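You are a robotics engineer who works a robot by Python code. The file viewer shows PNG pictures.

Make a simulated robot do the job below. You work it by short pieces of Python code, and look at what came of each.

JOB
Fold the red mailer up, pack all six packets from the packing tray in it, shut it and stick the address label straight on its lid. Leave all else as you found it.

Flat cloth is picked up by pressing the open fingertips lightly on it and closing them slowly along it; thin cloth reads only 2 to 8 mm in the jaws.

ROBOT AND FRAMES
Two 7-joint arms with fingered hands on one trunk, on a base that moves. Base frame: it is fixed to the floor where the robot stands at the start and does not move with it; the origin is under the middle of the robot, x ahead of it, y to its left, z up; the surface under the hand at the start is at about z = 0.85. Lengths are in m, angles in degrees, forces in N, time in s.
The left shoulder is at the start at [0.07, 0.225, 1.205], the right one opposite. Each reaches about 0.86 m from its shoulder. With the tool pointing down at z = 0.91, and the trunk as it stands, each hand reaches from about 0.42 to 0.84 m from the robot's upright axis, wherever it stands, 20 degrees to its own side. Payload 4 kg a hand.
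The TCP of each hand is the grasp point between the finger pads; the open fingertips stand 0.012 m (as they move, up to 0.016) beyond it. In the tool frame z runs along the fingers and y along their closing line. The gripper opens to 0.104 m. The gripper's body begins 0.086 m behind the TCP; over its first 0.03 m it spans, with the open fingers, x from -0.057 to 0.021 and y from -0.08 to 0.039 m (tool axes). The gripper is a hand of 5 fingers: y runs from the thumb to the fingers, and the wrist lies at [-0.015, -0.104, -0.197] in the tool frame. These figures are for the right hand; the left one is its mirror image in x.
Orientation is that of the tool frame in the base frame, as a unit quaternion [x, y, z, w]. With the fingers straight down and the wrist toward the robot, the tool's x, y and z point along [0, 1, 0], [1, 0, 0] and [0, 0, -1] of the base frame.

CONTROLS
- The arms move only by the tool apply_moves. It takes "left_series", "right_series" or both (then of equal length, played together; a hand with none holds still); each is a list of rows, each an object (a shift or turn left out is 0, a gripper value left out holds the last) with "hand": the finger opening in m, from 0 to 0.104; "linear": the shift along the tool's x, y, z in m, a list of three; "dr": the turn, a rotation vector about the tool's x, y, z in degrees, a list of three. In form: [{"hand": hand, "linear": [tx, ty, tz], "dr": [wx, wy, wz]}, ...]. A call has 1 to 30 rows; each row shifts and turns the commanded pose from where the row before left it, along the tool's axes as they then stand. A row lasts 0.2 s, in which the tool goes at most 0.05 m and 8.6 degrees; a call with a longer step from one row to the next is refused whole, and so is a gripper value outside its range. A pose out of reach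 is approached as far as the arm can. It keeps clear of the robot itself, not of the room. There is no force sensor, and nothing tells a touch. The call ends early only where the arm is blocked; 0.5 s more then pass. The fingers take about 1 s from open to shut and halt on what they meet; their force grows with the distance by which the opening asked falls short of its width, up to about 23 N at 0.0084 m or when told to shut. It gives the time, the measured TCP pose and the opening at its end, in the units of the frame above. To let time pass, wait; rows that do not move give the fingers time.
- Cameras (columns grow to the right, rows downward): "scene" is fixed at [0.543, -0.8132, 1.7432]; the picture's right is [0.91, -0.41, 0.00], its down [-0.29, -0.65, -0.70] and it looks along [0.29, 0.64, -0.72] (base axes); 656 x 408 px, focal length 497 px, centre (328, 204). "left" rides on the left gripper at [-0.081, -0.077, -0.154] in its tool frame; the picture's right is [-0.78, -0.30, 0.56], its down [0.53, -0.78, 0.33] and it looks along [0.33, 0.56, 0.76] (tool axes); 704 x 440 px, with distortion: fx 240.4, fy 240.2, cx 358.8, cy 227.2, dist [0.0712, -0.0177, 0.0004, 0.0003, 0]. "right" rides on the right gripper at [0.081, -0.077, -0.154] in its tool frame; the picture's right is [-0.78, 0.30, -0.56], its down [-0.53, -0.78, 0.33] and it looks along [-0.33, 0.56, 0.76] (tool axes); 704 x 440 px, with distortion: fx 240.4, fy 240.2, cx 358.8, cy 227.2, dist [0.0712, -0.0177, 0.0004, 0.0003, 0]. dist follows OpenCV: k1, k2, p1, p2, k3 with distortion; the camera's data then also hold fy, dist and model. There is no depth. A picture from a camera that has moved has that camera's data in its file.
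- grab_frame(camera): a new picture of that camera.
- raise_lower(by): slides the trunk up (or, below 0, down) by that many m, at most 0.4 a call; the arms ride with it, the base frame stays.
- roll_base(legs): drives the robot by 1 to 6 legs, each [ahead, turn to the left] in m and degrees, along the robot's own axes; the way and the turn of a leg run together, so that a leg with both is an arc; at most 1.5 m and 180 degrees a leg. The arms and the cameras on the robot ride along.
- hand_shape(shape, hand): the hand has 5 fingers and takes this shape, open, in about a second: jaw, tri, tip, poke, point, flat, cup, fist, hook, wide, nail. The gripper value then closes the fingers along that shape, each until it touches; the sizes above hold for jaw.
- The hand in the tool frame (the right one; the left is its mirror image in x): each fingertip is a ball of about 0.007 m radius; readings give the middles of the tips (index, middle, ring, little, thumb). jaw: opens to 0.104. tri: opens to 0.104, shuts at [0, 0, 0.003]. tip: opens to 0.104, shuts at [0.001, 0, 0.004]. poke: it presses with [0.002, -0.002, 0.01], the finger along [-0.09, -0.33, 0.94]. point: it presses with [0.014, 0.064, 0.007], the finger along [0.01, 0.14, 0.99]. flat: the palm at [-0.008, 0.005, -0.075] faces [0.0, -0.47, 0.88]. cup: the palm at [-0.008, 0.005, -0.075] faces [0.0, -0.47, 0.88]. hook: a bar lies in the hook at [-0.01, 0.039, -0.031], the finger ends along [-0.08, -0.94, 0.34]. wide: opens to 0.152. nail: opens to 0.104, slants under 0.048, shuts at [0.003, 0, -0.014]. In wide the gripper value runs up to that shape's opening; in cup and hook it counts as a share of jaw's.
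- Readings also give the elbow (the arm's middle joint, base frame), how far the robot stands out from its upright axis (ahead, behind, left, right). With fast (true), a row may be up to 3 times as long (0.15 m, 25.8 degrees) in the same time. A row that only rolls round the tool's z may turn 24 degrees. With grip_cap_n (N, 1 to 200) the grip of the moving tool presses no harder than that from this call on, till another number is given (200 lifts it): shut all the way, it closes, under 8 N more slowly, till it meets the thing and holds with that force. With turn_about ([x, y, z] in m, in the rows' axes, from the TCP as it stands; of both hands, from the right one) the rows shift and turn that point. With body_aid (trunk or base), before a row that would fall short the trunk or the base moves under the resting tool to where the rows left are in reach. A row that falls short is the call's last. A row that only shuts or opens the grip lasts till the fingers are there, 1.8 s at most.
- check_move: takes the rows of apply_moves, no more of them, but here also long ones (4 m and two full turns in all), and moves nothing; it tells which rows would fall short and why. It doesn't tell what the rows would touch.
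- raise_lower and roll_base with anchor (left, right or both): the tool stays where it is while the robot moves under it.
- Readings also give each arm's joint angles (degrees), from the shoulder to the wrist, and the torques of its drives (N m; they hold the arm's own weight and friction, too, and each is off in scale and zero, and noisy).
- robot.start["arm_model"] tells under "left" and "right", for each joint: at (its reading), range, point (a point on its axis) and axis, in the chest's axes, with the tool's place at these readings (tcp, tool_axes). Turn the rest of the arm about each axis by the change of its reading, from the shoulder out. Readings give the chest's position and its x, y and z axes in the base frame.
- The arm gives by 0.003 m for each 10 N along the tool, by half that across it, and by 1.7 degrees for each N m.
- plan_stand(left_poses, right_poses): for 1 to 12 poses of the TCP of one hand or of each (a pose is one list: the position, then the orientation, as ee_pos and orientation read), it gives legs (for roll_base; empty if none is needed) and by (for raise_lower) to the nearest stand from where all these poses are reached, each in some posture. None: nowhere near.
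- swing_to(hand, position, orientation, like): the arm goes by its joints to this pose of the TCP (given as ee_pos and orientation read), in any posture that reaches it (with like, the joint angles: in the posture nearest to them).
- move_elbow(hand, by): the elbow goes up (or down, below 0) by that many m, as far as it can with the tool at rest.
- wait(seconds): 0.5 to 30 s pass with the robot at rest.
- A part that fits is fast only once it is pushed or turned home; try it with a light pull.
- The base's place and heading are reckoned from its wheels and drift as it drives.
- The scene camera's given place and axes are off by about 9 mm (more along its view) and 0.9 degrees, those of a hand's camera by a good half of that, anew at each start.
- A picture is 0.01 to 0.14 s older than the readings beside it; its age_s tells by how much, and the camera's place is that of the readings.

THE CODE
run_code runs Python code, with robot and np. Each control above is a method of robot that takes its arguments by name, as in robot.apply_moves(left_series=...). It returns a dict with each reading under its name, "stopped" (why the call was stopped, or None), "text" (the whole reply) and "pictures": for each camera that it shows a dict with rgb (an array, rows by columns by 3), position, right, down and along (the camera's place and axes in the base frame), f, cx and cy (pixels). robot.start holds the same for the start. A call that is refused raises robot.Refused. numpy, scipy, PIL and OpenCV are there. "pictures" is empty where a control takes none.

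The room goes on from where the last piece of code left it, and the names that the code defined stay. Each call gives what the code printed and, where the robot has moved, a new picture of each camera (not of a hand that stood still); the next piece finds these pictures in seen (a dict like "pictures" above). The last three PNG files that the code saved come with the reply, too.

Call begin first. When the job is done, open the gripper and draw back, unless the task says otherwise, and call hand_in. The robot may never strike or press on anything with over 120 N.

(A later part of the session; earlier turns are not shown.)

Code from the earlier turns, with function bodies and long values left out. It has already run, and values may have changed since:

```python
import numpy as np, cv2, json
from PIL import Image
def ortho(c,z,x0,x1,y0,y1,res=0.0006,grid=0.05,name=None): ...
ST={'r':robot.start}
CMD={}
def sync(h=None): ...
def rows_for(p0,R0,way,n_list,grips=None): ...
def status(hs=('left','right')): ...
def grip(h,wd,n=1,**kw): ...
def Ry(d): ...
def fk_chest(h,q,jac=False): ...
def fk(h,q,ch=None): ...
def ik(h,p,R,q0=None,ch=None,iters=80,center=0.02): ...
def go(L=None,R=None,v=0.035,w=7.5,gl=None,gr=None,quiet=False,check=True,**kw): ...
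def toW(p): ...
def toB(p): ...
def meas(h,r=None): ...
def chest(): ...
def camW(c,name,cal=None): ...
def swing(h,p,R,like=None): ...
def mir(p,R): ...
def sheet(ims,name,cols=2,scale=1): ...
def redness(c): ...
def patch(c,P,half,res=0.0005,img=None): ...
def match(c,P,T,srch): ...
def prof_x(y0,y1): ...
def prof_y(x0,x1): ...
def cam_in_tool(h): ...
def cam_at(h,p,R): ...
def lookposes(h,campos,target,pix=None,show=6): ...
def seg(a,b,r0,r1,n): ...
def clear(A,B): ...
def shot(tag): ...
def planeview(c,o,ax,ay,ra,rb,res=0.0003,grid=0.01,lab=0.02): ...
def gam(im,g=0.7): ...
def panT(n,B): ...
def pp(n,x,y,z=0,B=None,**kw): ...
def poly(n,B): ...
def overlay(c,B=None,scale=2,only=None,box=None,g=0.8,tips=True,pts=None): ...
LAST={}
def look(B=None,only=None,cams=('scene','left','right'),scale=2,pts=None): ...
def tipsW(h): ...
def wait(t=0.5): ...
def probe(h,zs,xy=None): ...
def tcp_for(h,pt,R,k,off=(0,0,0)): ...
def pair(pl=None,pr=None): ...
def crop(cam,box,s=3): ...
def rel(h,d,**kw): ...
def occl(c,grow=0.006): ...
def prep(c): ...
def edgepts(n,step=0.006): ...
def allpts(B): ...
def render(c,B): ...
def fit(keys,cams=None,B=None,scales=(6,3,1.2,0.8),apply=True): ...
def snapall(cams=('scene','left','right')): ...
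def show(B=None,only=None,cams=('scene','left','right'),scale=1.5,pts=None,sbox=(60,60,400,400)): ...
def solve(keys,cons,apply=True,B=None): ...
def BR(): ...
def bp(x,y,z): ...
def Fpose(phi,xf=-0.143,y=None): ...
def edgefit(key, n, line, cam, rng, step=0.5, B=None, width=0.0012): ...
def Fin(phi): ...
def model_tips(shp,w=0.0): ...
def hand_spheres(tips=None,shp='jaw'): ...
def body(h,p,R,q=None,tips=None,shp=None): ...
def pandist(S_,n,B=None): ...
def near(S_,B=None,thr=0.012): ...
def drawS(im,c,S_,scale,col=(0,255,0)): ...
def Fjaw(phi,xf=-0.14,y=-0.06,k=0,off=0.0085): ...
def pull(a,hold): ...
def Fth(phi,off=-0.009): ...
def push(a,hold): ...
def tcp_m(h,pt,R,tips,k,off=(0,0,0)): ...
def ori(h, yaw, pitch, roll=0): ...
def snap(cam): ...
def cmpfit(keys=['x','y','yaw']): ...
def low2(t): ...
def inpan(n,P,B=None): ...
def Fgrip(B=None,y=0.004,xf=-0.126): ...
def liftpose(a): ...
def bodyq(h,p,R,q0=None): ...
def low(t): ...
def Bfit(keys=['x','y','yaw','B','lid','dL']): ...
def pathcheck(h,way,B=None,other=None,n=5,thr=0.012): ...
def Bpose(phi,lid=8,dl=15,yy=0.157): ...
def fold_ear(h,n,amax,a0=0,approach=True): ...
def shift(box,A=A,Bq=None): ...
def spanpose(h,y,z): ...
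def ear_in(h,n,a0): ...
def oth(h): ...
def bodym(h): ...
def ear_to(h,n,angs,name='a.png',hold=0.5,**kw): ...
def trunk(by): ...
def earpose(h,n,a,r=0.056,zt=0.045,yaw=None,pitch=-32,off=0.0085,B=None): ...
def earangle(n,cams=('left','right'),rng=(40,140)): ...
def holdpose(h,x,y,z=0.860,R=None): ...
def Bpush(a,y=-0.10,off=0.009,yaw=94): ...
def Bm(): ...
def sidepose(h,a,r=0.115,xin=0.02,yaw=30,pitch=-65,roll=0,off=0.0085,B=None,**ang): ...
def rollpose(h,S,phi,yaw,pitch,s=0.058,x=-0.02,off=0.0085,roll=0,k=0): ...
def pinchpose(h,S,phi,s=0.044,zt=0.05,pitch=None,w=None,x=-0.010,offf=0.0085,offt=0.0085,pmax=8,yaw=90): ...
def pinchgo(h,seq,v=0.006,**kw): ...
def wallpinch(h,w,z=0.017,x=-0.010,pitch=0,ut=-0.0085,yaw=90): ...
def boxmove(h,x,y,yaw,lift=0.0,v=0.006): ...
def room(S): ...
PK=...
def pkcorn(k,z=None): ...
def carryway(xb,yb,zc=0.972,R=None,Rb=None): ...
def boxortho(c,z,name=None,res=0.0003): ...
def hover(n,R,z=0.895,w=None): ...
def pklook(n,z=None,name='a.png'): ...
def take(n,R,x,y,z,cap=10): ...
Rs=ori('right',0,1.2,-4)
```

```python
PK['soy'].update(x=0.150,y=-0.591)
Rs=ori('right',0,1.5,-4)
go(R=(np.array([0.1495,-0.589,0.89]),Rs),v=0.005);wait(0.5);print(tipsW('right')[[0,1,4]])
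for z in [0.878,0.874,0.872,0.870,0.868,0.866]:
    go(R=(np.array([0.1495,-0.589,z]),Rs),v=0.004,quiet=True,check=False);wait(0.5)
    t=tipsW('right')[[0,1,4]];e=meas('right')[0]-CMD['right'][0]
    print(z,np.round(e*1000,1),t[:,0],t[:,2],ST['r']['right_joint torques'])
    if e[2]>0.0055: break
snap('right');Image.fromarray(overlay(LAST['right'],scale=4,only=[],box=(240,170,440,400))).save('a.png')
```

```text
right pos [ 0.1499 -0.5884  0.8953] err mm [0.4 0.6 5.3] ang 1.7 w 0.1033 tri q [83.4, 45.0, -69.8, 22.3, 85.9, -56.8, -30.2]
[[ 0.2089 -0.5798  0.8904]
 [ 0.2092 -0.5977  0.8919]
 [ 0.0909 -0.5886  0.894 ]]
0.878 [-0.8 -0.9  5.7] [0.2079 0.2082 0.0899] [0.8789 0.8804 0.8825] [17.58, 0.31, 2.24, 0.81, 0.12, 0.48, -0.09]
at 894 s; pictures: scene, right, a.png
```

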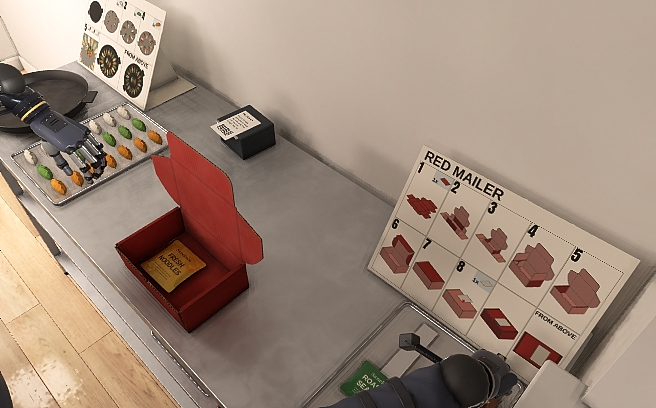

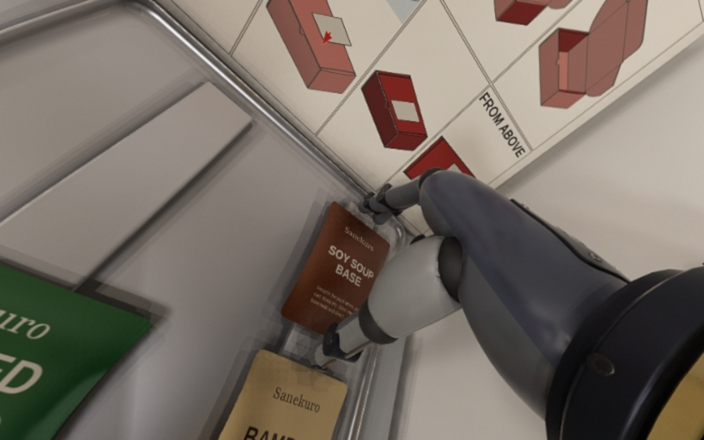

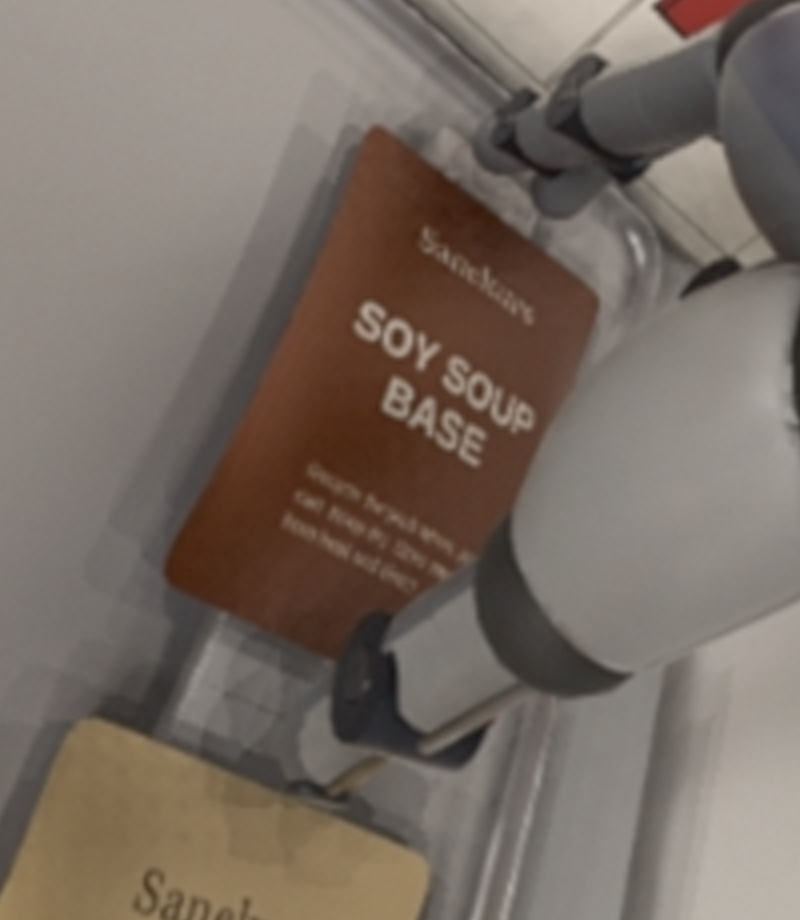

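```python
sync('right')
go(R=(np.array([0.1495,-0.589,0.881]),Rs),v=0.004);wait(0.5);print(tipsW('right')[[0,1,4]])
for z in [0.876,0.874,0.872,0.870,0.868]:
    go(R=(np.array([0.1495,-0.589,z]),Rs),v=0.004,quiet=True,check=False);wait(0.5)
    t=tipsW('right')[[0,1,4]];e=meas('right')[0]-CMD['right'][0]
    print(z,np.round(e*1000,1),t[:,0],t[:,2],ST['r']['right_joint torques'])
    if e[2]>0.0028: break
snap('right');Image.fromarray(overlay(LAST['right'],scale=4,only=[],box=(240,170,440,400))).save('a.png')
```

```text
right pos [ 0.1493 -0.5901  0.8802] err mm [-0.2 -1.1 -0.8] ang 0.5 w 0.1033 tri q [84.1, 39.6, -67.4, 10.3, 87.9, -57.2, -37.2]
[[ 0.209  -0.5816  0.8751]
 [ 0.2091 -0.5996  0.8761]
 [ 0.091  -0.5893  0.8801]]
0.876 [ 0.6  2.3 -0.2] [0.2094 0.2095 0.0913] [0.8704 0.8714 0.8754] [18.4, 0.81, 0.56, 0.97, 0.22, 0.4, -0.1]
0.874 [-0.3  1.5  1.1] [0.2084 0.2085 0.0903] [0.8696 0.8706 0.8748] [18.15, -0.21, 0.9, 0.93, 0.23, 0.37, -0.06]
0.872 [0.1 1.5 1.5] [0.2088 0.2089 0.0907] [0.8682 0.8693 0.8729] [16.95, 0.53, 0.73, 1.08, 0.14, 0.34, -0.1]
0.87 [1.2 1.  4.1] [0.21   0.21   0.0919] [0.8693 0.8703 0.8731] [15.54, 0.26, 0.47, 0.69, 0.01, 0.14, -0.17]
at 900 s; pictures: scene, right, a.png
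```

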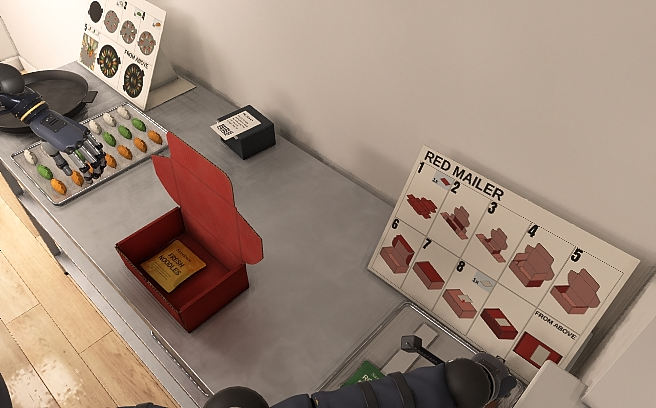

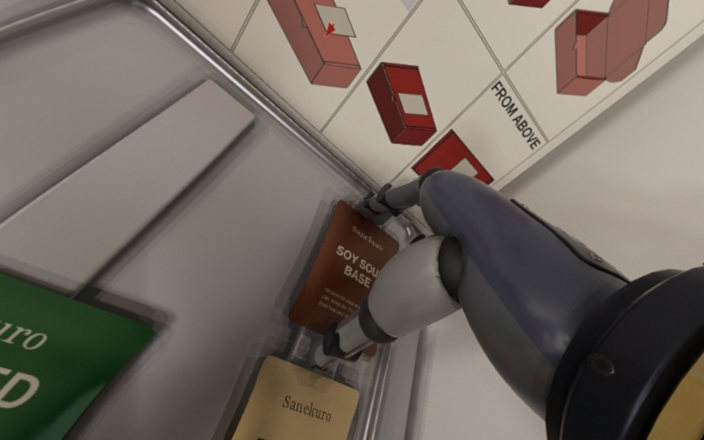

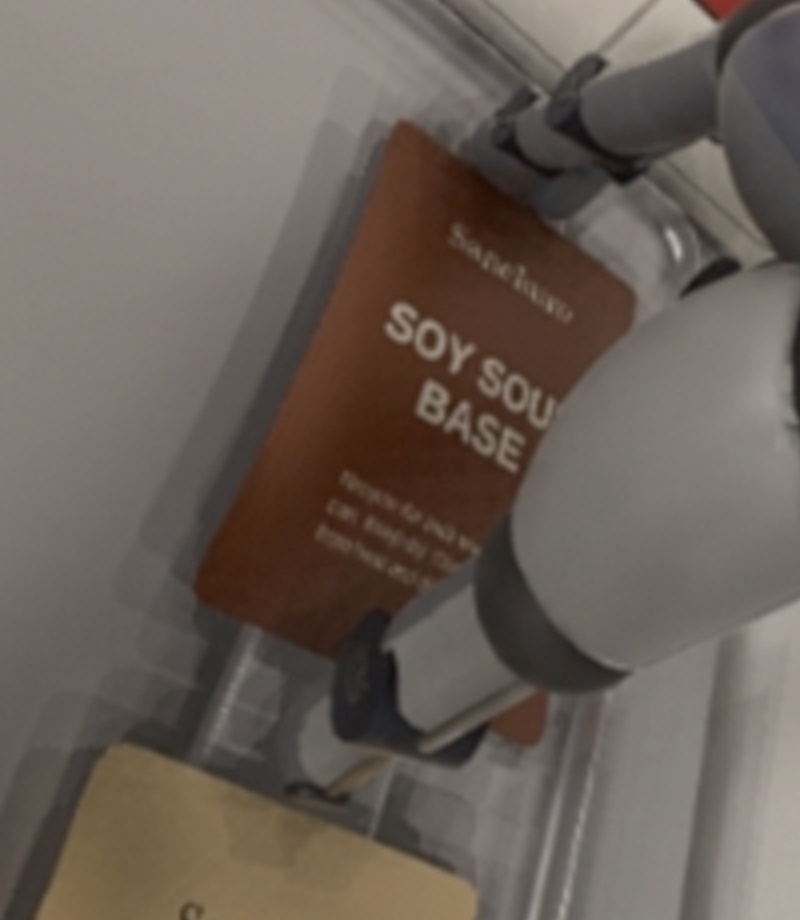

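```python
Rs=ori('right',0,-1.3,-3)
go(R=(np.array([0.1495,-0.590,0.8755]),Rs),v=0.003,w=1,quiet=True);wait(0.5)
take('soy',Rs,0.1495,-0.590,0.8705);print(room(bodym('right'))[0]);print(tipsW('right')[[0,1,4]])
```

```text
right pos [ 0.1498 -0.5887  0.8717] err mm [0.3 1.3 1.2] ang 0.6 w 0.1038 tri q [79.4, 44.7, -64.2, 20.2, 87.7, -54.3, -33.3]
[[ 0.2091 -0.5806  0.8688]
 [ 0.209  -0.5988  0.8699]
 [ 0.0894 -0.5883  0.8678]]
right pos [ 0.1502 -0.589   0.872 ] err mm [0.7 1.  1.5] ang 0.5 w 0.093 tri q [79.4, 44.8, -64.3, 20.6, 87.6, -54.4, -33.0]
[[ 0.2024 -0.5801  0.8671]
 [ 0.201  -0.5984  0.8698]
 [ 0.096  -0.5892  0.8675]]
right pos [ 0.1494 -0.5879  0.896 ] err mm [1.9 0.1 0.5] ang 0.5 w 0.093 tri q [80.8, 47.2, -64.8, 25.5, 85.6, -56.5, -29.2]
wall 0.061 sill 0.016 card 0.050 tray -0.001
[[ 0.2018 -0.5789  0.8911]
 [ 0.2004 -0.5971  0.8938]
 [ 0.096  -0.587   0.8919]]
at 906 s; pictures: scene, right, a.png
```

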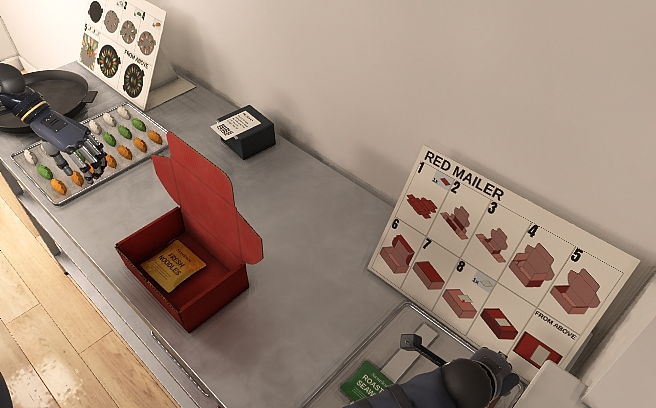

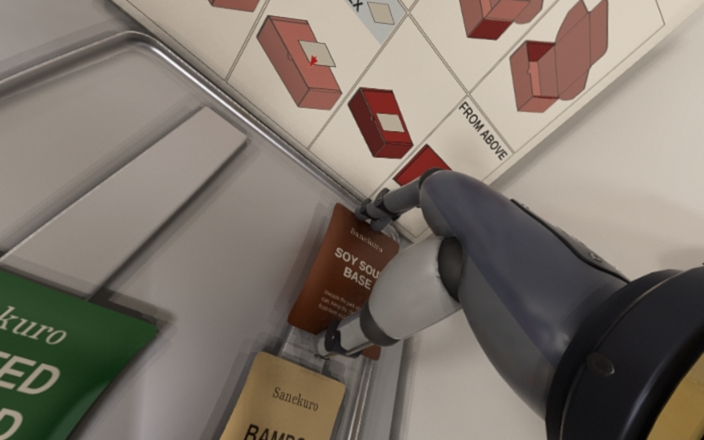

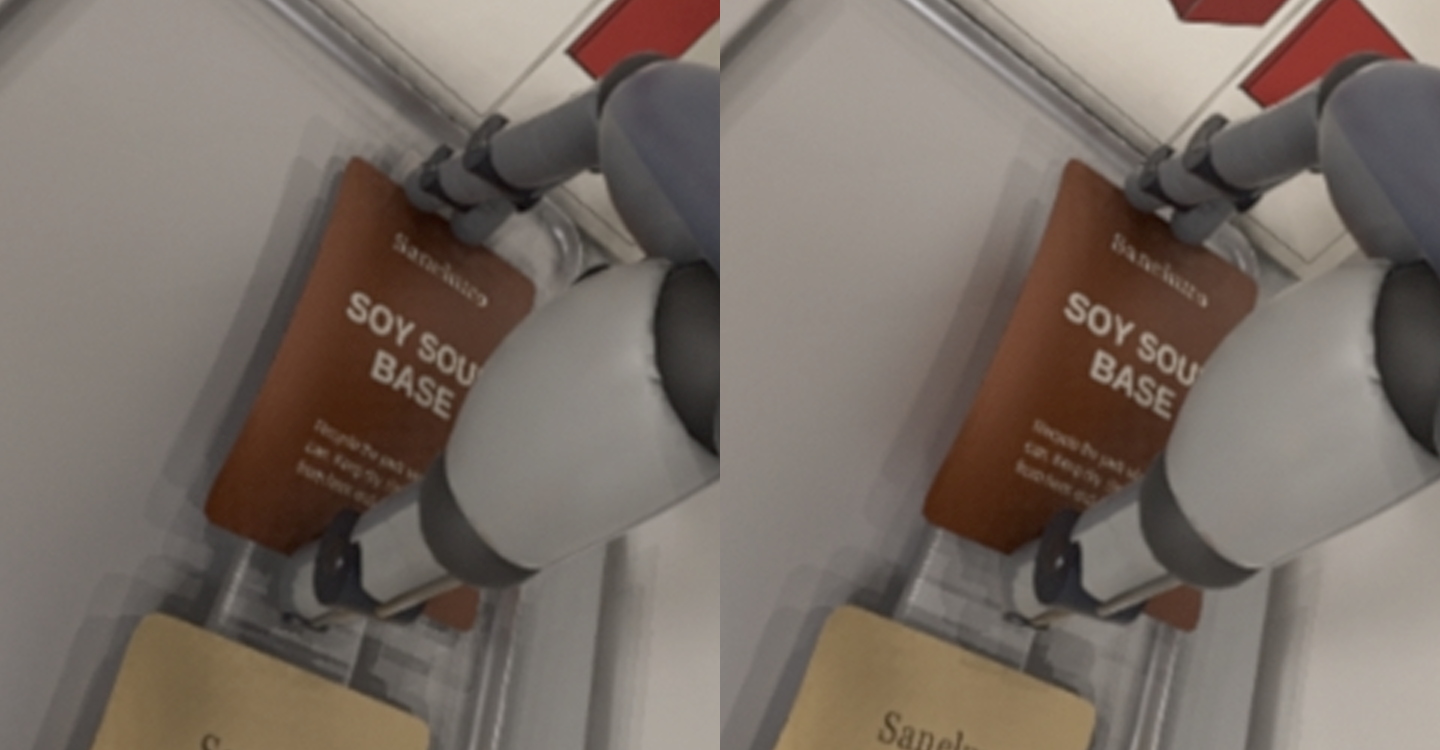

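```python
def creep(t=4):
    snap('right');a=LAST['right']['rgb'].copy();f0=np.array(ST['r']['right_fingertips'])[[0,1,4]]
    wait(t);snap('right');b=LAST['right']['rgb']
    print('tips change mm',np.round((np.array(ST['r']['right_fingertips'])[[0,1,4]]-f0)*1000,1).tolist(),ST['r']['right_gripper_width'])
    return a,b
a,b=creep()
go(R=[(np.array([0.14,-0.55,0.905]),Rs),(np.array([0.14,-0.46,0.905]),Rs)],v=0.012);wait(0.5);print(room(bodym('right'))[0])
snap('right');c_=LAST['right']['rgb']
Image.fromarray(cv2.resize(np.concatenate([x[170:400,250:430] for x in (a,b,c_)],1),None,fx=3,fy=3,interpolation=cv2.INTER_CUBIC)).save('a.png')
```

```text
tips change mm [[0.0, 0.0, 0.0], [0.0, 0.0, 0.0], [0.0, -0.8, -0.4]] 0.0928
right pos [ 0.1387 -0.4603  0.9054] err mm [-1.3 -0.3  0.4] ang 0.5 w 0.0924 tri q [77.0, 56.6, -70.8, 66.0, 72.0, -57.1, 8.4]
wall 0.158 sill 0.113 card 0.064 tray 0.009
at 914 s; pictures: scene, right, a.png
```

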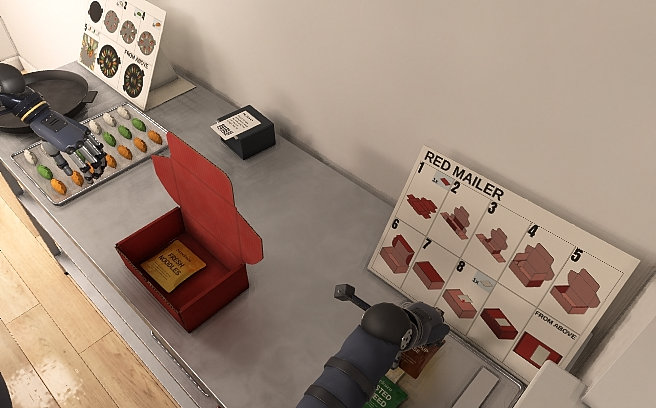

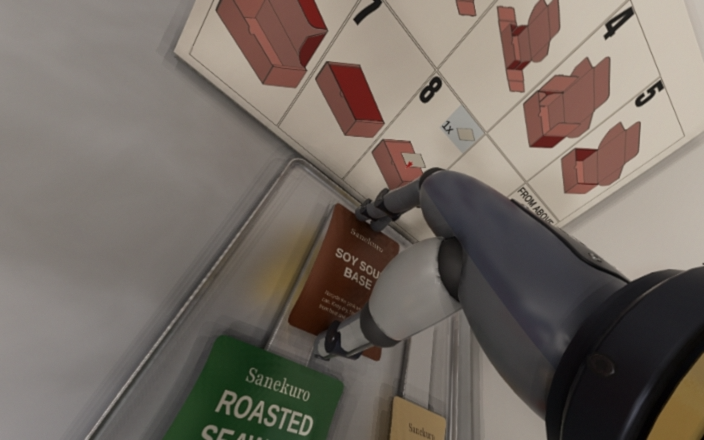

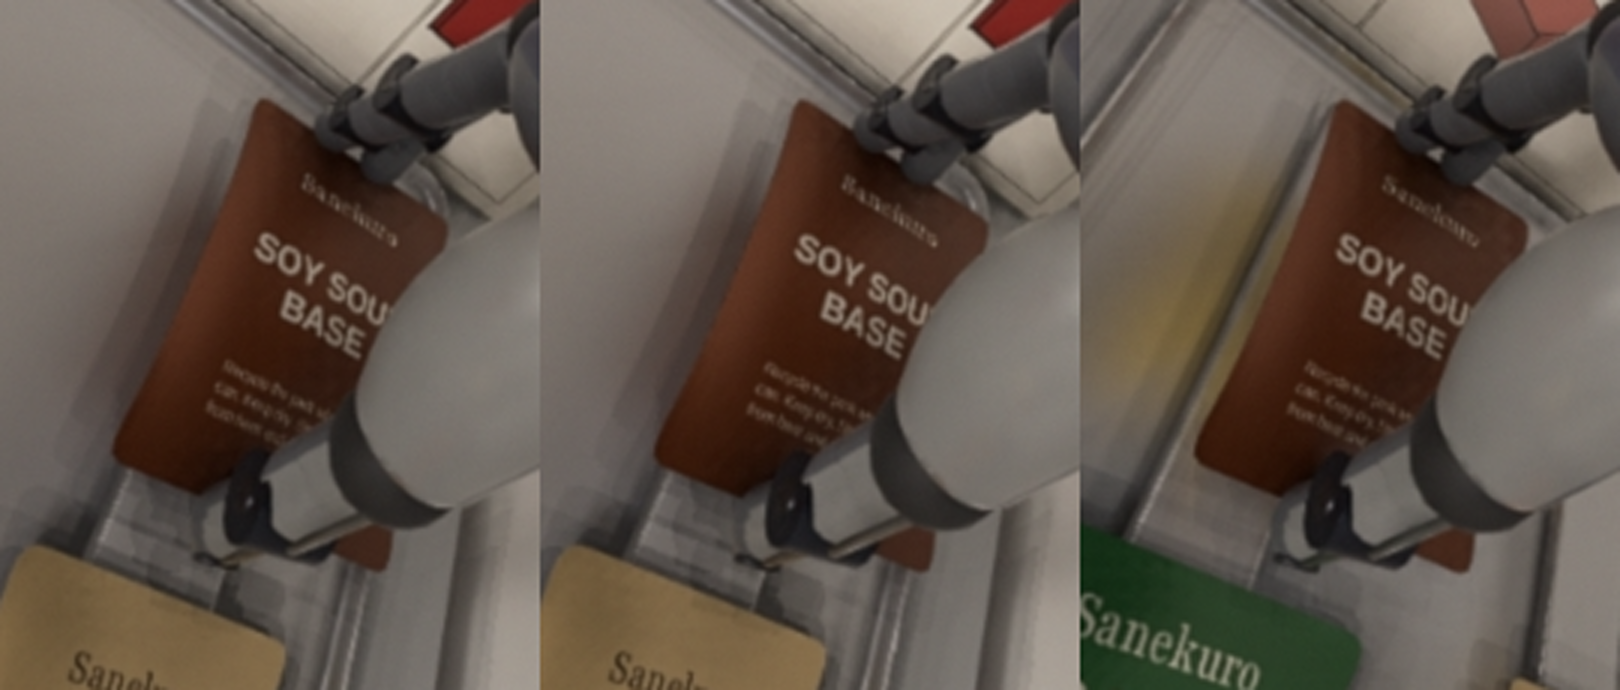

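```python
def put(n,xb,yb,ztcp,Rb,wopen,look=True,zc=0.972):
    way=carryway(xb,yb,zc=zc,Rb=Rb)
    pathcheck('right',way[2:],thr=0.004,other=bodym('left')) if False else None
    print(near(bodyq('right',bp(xb,yb,ztcp),Rb)[0],thr=0.012))
    go(R=way,v=0.02,quiet=True);wait(0.5)
    print('w',ST['r']['right_gripper_width']);assert ST['r']['right_gripper_width']>PK[n]['w']-0.012
    snapall();fit(['x','y','yaw'],scales=(3,1))
    go(R=[(bp(xb,yb,ztcp+0.012),Rb)],v=0.01,quiet=True);wait(0.5);sync('right')
    go(R=[(bp(xb,yb,ztcp),Rb)],v=0.003);wait(0.5)
    snap('right');a=overlay(LAST['right'],scale=2,only=[],box=(120,80,520,440))
    grip('right',wopen);wait(0.5)
    p=CMD['right'][0]
    go(R=[(p+[-0.0005,0,0.02],Rb),(np.array([p[0]-0.004,p[1],0.968]),Rb)],v=0.012,quiet=True);wait(0.5)
    snapall();fit(['x','y','yaw'],scales=(3,1))
    Image.fromarray(np.concatenate([a,overlay(LAST['right'],scale=2,only=[],box=(120,80,520,440))],1)).save('a.png')
    Image.fromarray(overlay(LAST['left'],scale=4,only=[],box=(300,40,470,250))).save('b.png')
put('soy',-0.006,-0.048,0.8635,BR()@ori('right',0,-1.3,-5),0.102)
```

```text
['base -1#35', 'F 6#70', 'table 3#35']
w 0.0915
fit x=-0.0418(0.0001) y=0.0092(0.0002) yaw=-0.3(0.1) med res 0.68 n 559
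right pos [-0.0486 -0.0386  0.8632] err mm [-0.6  0.1 -0.3] ang 0.3 w 0.0912 tri q [83.2, 26.0, -92.4, 118.8, 43.7, -94.2, 89.7]
fit x=-0.0396(0.0002) y=0.0092(0.0002) yaw=-0.5(0.1) med res 1.06 n 629
at 936 s; pictures: scene, right, a.png, b.png
```

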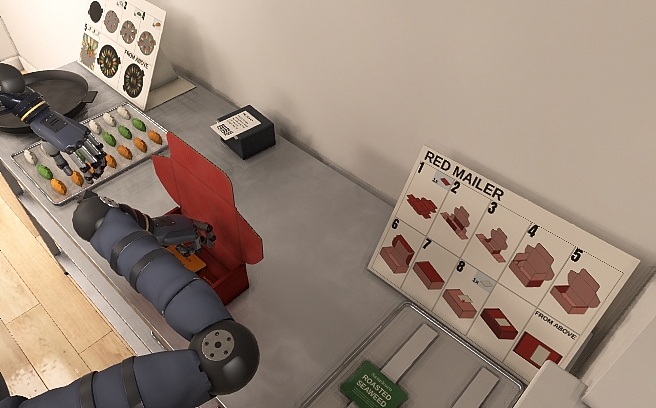

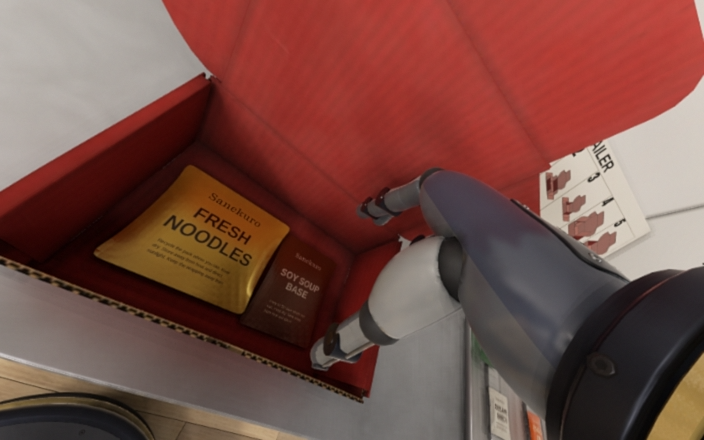

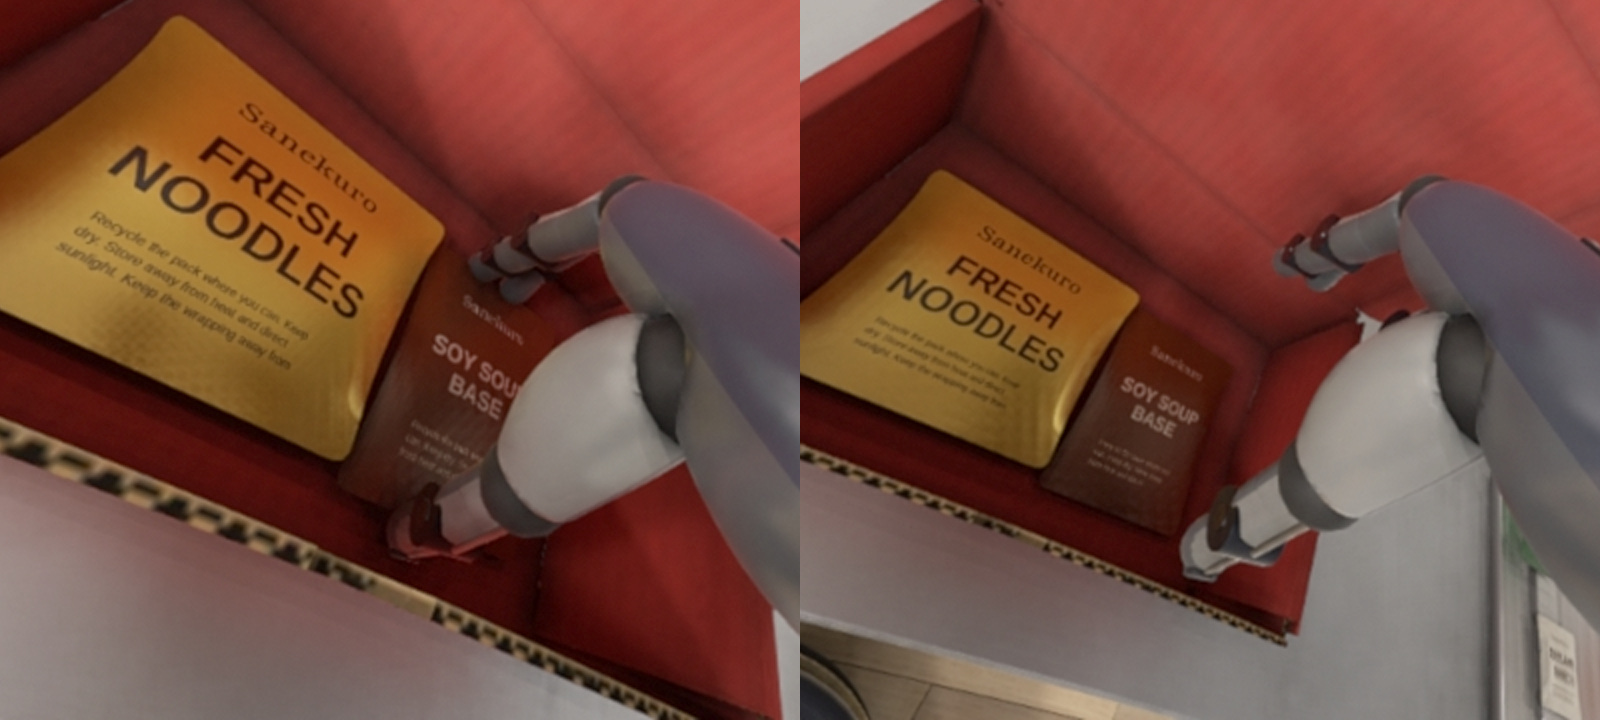

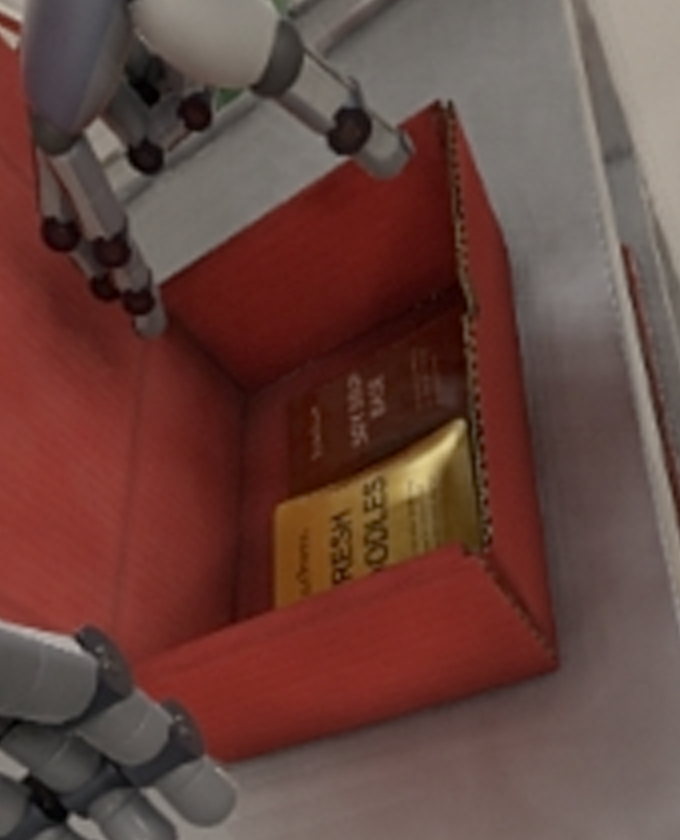

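```python
Ry90=ori('right',-90,-1)
PK['weed'].update(x=0.0375,y=-0.4535);PK['bamboo'].update(x=0.038,y=-0.589)
def hoverway(n,R,z):
    k=PK[n];p,R_=CMD['right']
    return [(np.array([-0.06,p[1]-0.01,0.972]),R_),(np.array([-0.058,-0.22,0.972]),ori('right',0,0)),(np.array([0.0,-0.36,0.96]),ori('right',-45,0)),(np.array([k['x'],-0.45,0.935]),R),(np.array([k['x'],k['y'],0.925]),R),(np.array([k['x'],k['y'],z]),R)]
for n in ['weed','bamboo','sesame','chili']:
    way=hoverway(n,Ry90,0.865);q=None
    for p,R in way[1:]:
        q,e,ea,mg=ik('right',p,R,q0=q,iters=40,center=0.003)
    print(n,'%.3f %.0f'%(e,mg),np.round(q),room(body('right',p,R,q))[0]);
    print(robot.check_move(right_series=rows_for(*CMD['right'],way,[1]*len(way)))['text'].split('\n')[0])
```

```text
weed 0.000 15 [  87.   53.  -94.   82.   55. -100.  117.] wall 0.170 sill 0.126 card 0.164 tray -0.031
every row is in reach
bamboo 0.000 27 [ 84.  59. -90.  65.  51. -88.  98.] wall 0.046 sill 0.092 card 0.163 tray -0.031
every row is in reach
sesame 0.000 10 [  87.   69.  -96.  106.   56. -105.  125.] wall 0.123 sill 0.080 card 0.254 tray -0.031
every row is in reach
chili 0.000 23 [ 83.  77. -91.  92.  52. -92. 106.] wall 0.051 sill 0.064 card 0.254 tray -0.031
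every row is in reach
at 936 s; pictures: scene
```

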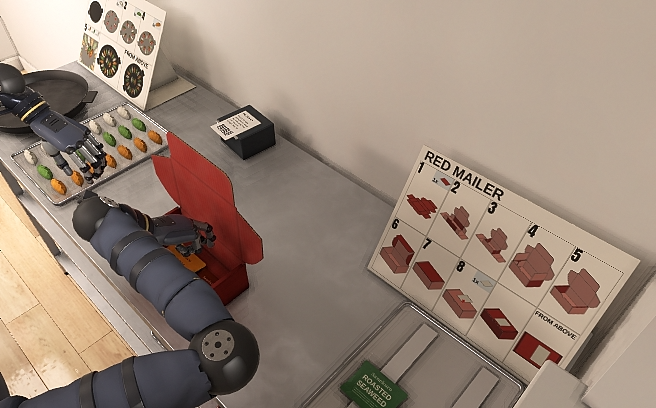

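```python
def hover2(n,R,w,z=0.888):
    way=hoverway(n,R,z)
    go(R=way[:3],v=0.03,quiet=True,gr=w);print(room(bodym('right'))[0])
    go(R=way[3:5],v=0.02,quiet=True);print(room(bodym('right'))[0]);wait(0.5);sync('right')
    go(R=way[5:],v=0.01);wait(0.5);print(room(bodym('right'))[0])
    pklook(n,z=0.8615+PK[n]['t']/2)
hover2('weed',Ry90,0.100)
```

```text
wall 0.135 sill 0.092 card 0.222 tray 0.064
wall 0.167 sill 0.123 card 0.192 tray 0.028
right pos [ 0.0393 -0.4553  0.8887] err mm [ 1.8 -1.8  0.7] ang 0.3 w 0.0971 tri q [79.1, 53.2, -79.5, 82.0, 48.1, -107.1, 111.4]
wall 0.170 sill 0.125 card 0.172 tray -0.007
[[ 0.0471 -0.5102  0.8858]
 [ 0.0306 -0.5125  0.8867]
 [ 0.0397 -0.397   0.8852]]
at 944 s; pictures: scene, right, a.png
```

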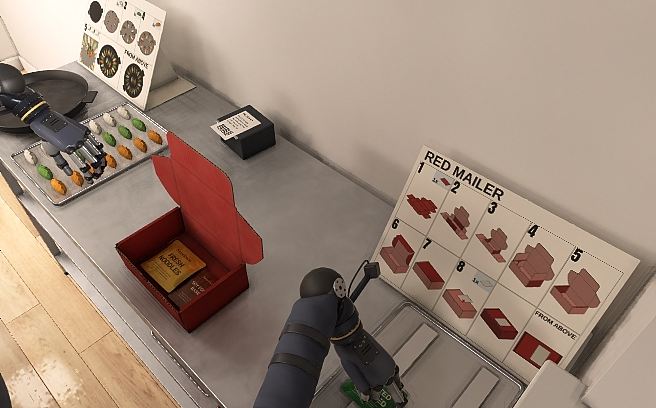

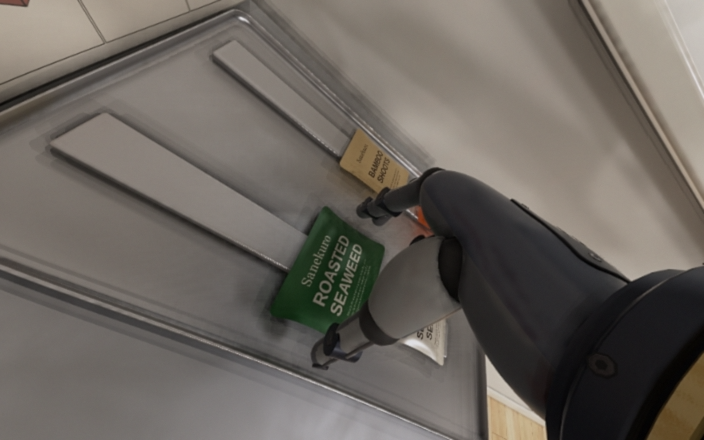

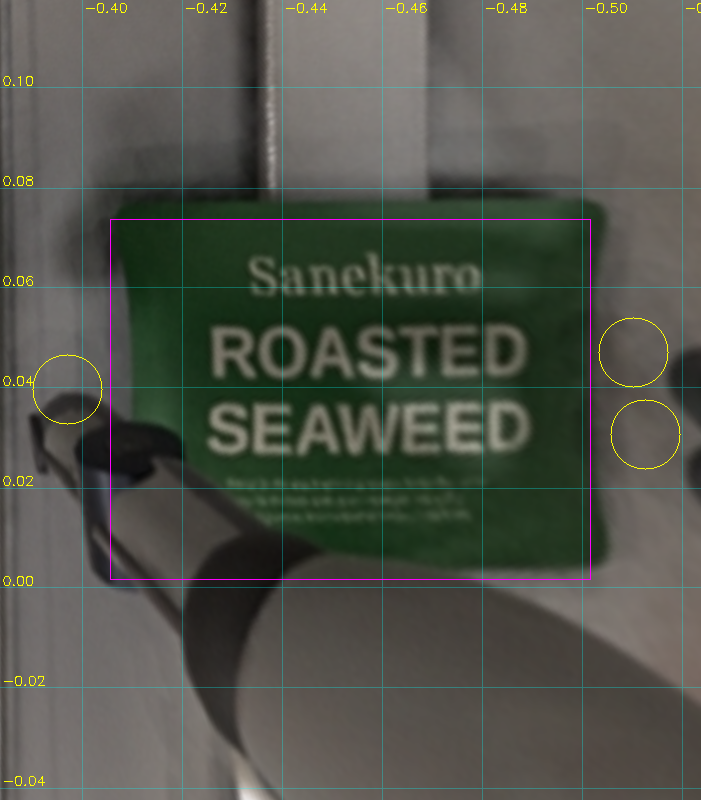

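```python
PK['weed'].update(x=0.040,y=-0.456)
go(R=(np.array([0.039,-0.4555,0.882]),Ry90),v=0.004,quiet=True)
take('weed',Ry90,0.039,-0.4555,0.8655,cap=8)
a,b=creep(2)
```

```text
right pos [ 0.0398 -0.4559  0.8666] err mm [ 0.8 -0.4  1.1] ang 0.3 w 0.0971 tri q [76.7, 52.8, -79.7, 80.8, 47.2, -104.7, 112.2]
[[ 0.0477 -0.5106  0.8637]
 [ 0.0312 -0.5129  0.8646]
 [ 0.0403 -0.3974  0.8631]]
right pos [ 0.0399 -0.4559  0.8669] err mm [ 0.9 -0.4  1.4] ang 0.3 w 0.0923 tri q [76.7, 52.8, -79.7, 80.8, 47.2, -104.7, 112.2]
[[ 0.049  -0.5099  0.8641]
 [ 0.0306 -0.509   0.8635]
 [ 0.0397 -0.404   0.8627]]
right pos [ 0.0375 -0.4539  0.8915] err mm [ 0.5 -0.4  1. ] ang 0.3 w 0.0906 tri q [78.7, 53.3, -78.5, 82.2, 47.7, -107.7, 111.0]
tips change mm [[0.0, 0.0, 0.0], [0.0, 0.0, 0.0], [0.0, 0.0, 0.0]] 0.0906
at 952 s; pictures: scene, right, a.png
```

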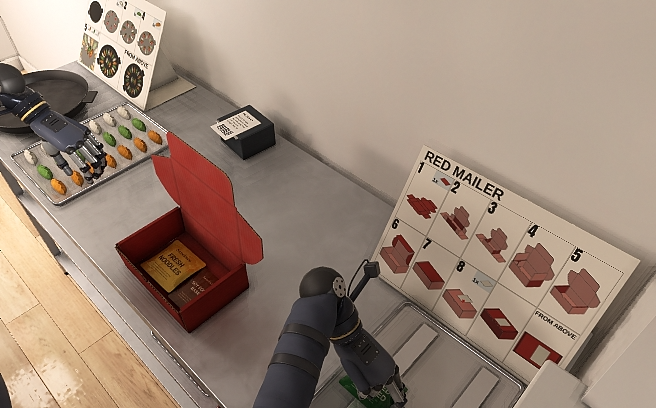

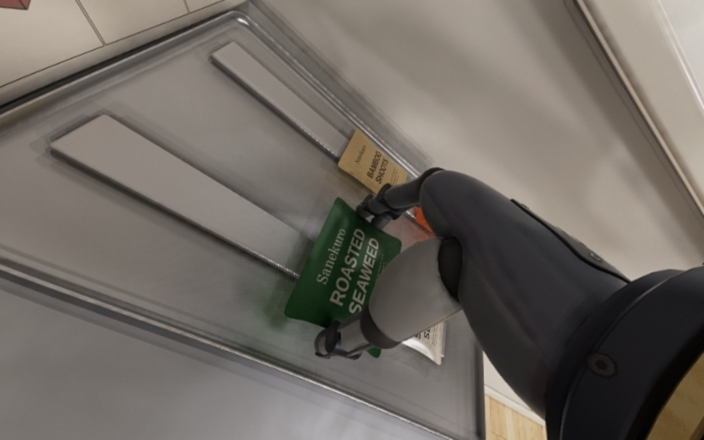

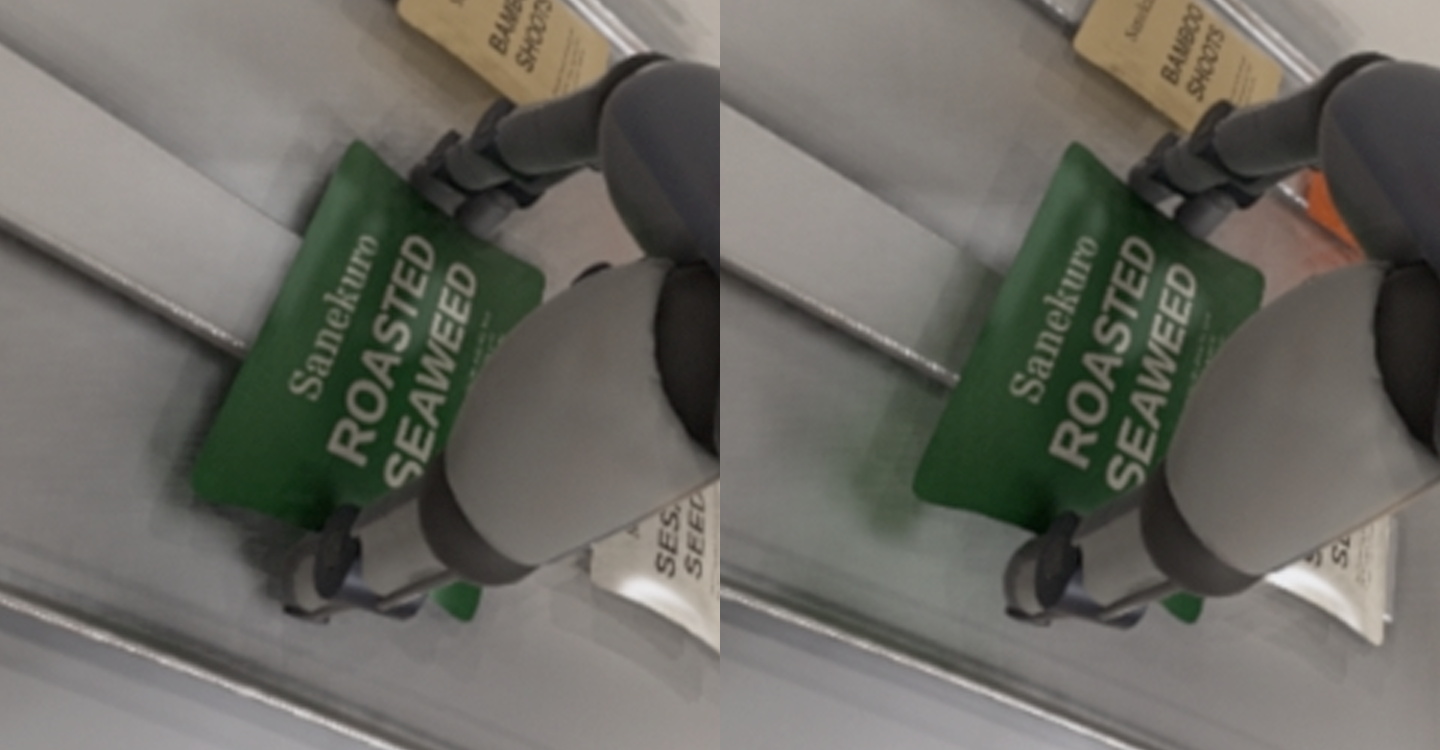

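```python
put('weed',-0.007,0.038,0.8838,BR()@ori('right',0,-1),0.101)
```

```text
['F 8#70']
w 0.0906
fit x=-0.0415(0.0001) y=0.0081(0.0002) yaw=-0.4(0.1) med res 0.73 n 586
right pos [-0.0486  0.0444  0.8832] err mm [-0.4 -1.8 -0.6] ang 0.7 w 0.0906 tri q [83.8, 13.9, -90.5, 110.6, 45.9, -94.3, 94.1]
fit x=-0.0409(0.0002) y=0.0082(0.0002) yaw=-0.3(0.1) med res 0.70 n 623
at 969 s; pictures: scene, right, a.png, b.png
```

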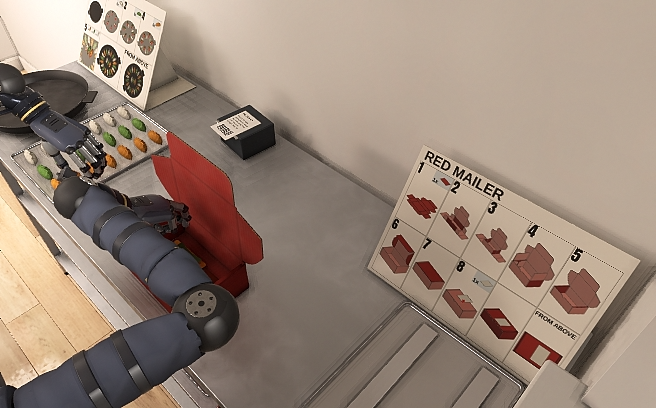

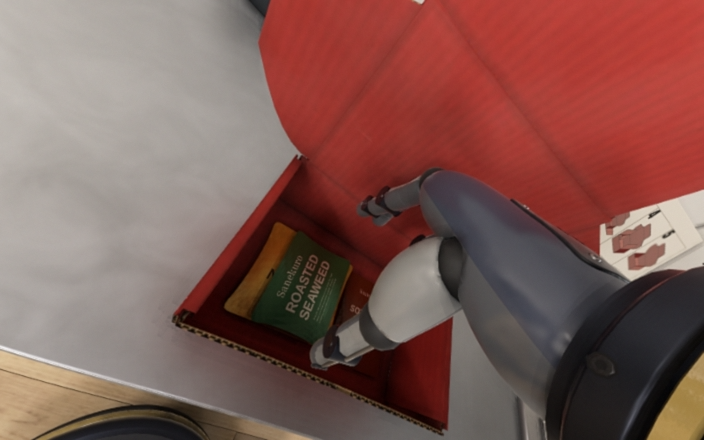

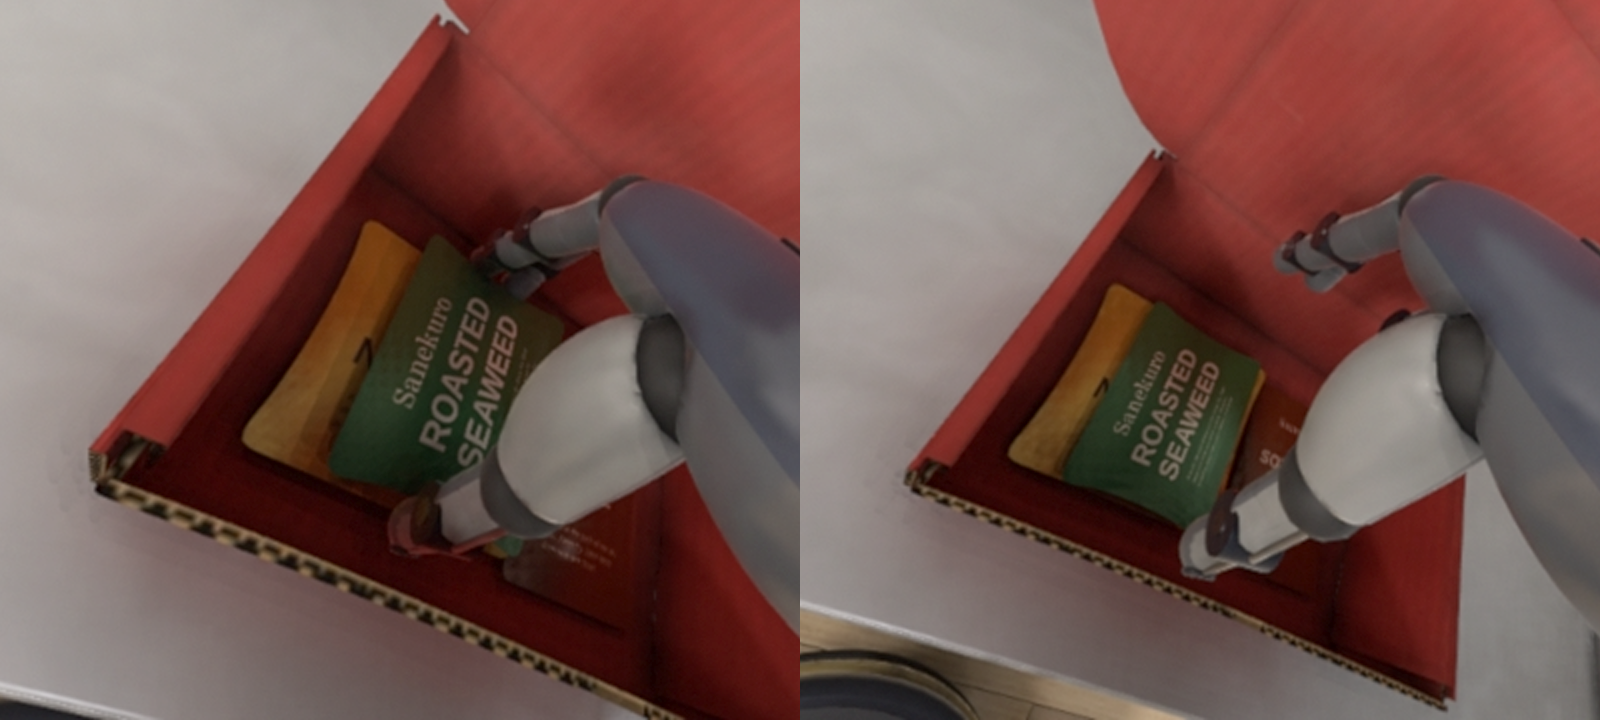

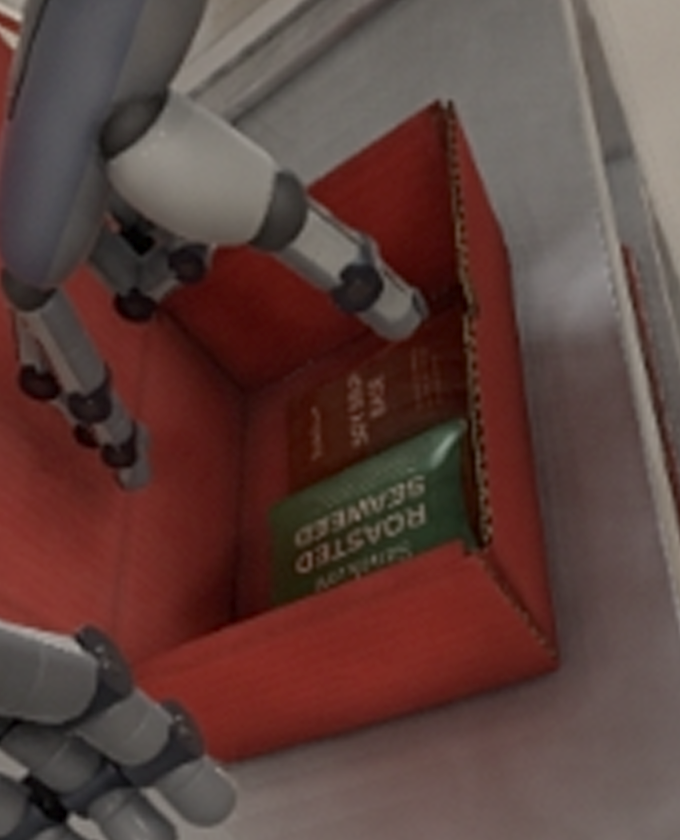

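```python
PK['bamboo'].update(x=0.039,y=-0.588)
hover2('bamboo',Ry90,0.072)
```

```text
wall 0.136 sill 0.093 card 0.227 tray 0.065
wall 0.052 sill 0.042 card 0.188 tray 0.032
right pos [ 0.0378 -0.5861  0.8879] err mm [-1.2  1.9 -0.1] ang 0.3 w 0.0722 tri q [80.8, 59.0, -80.8, 65.9, 47.2, -92.9, 94.6]
wall 0.055 sill 0.075 card 0.172 tray -0.008
[[ 0.0466 -0.6291  0.8847]
 [ 0.0294 -0.6299  0.8852]
 [ 0.0375 -0.5421  0.8841]]
at 979 s; pictures: scene, right, a.png
```

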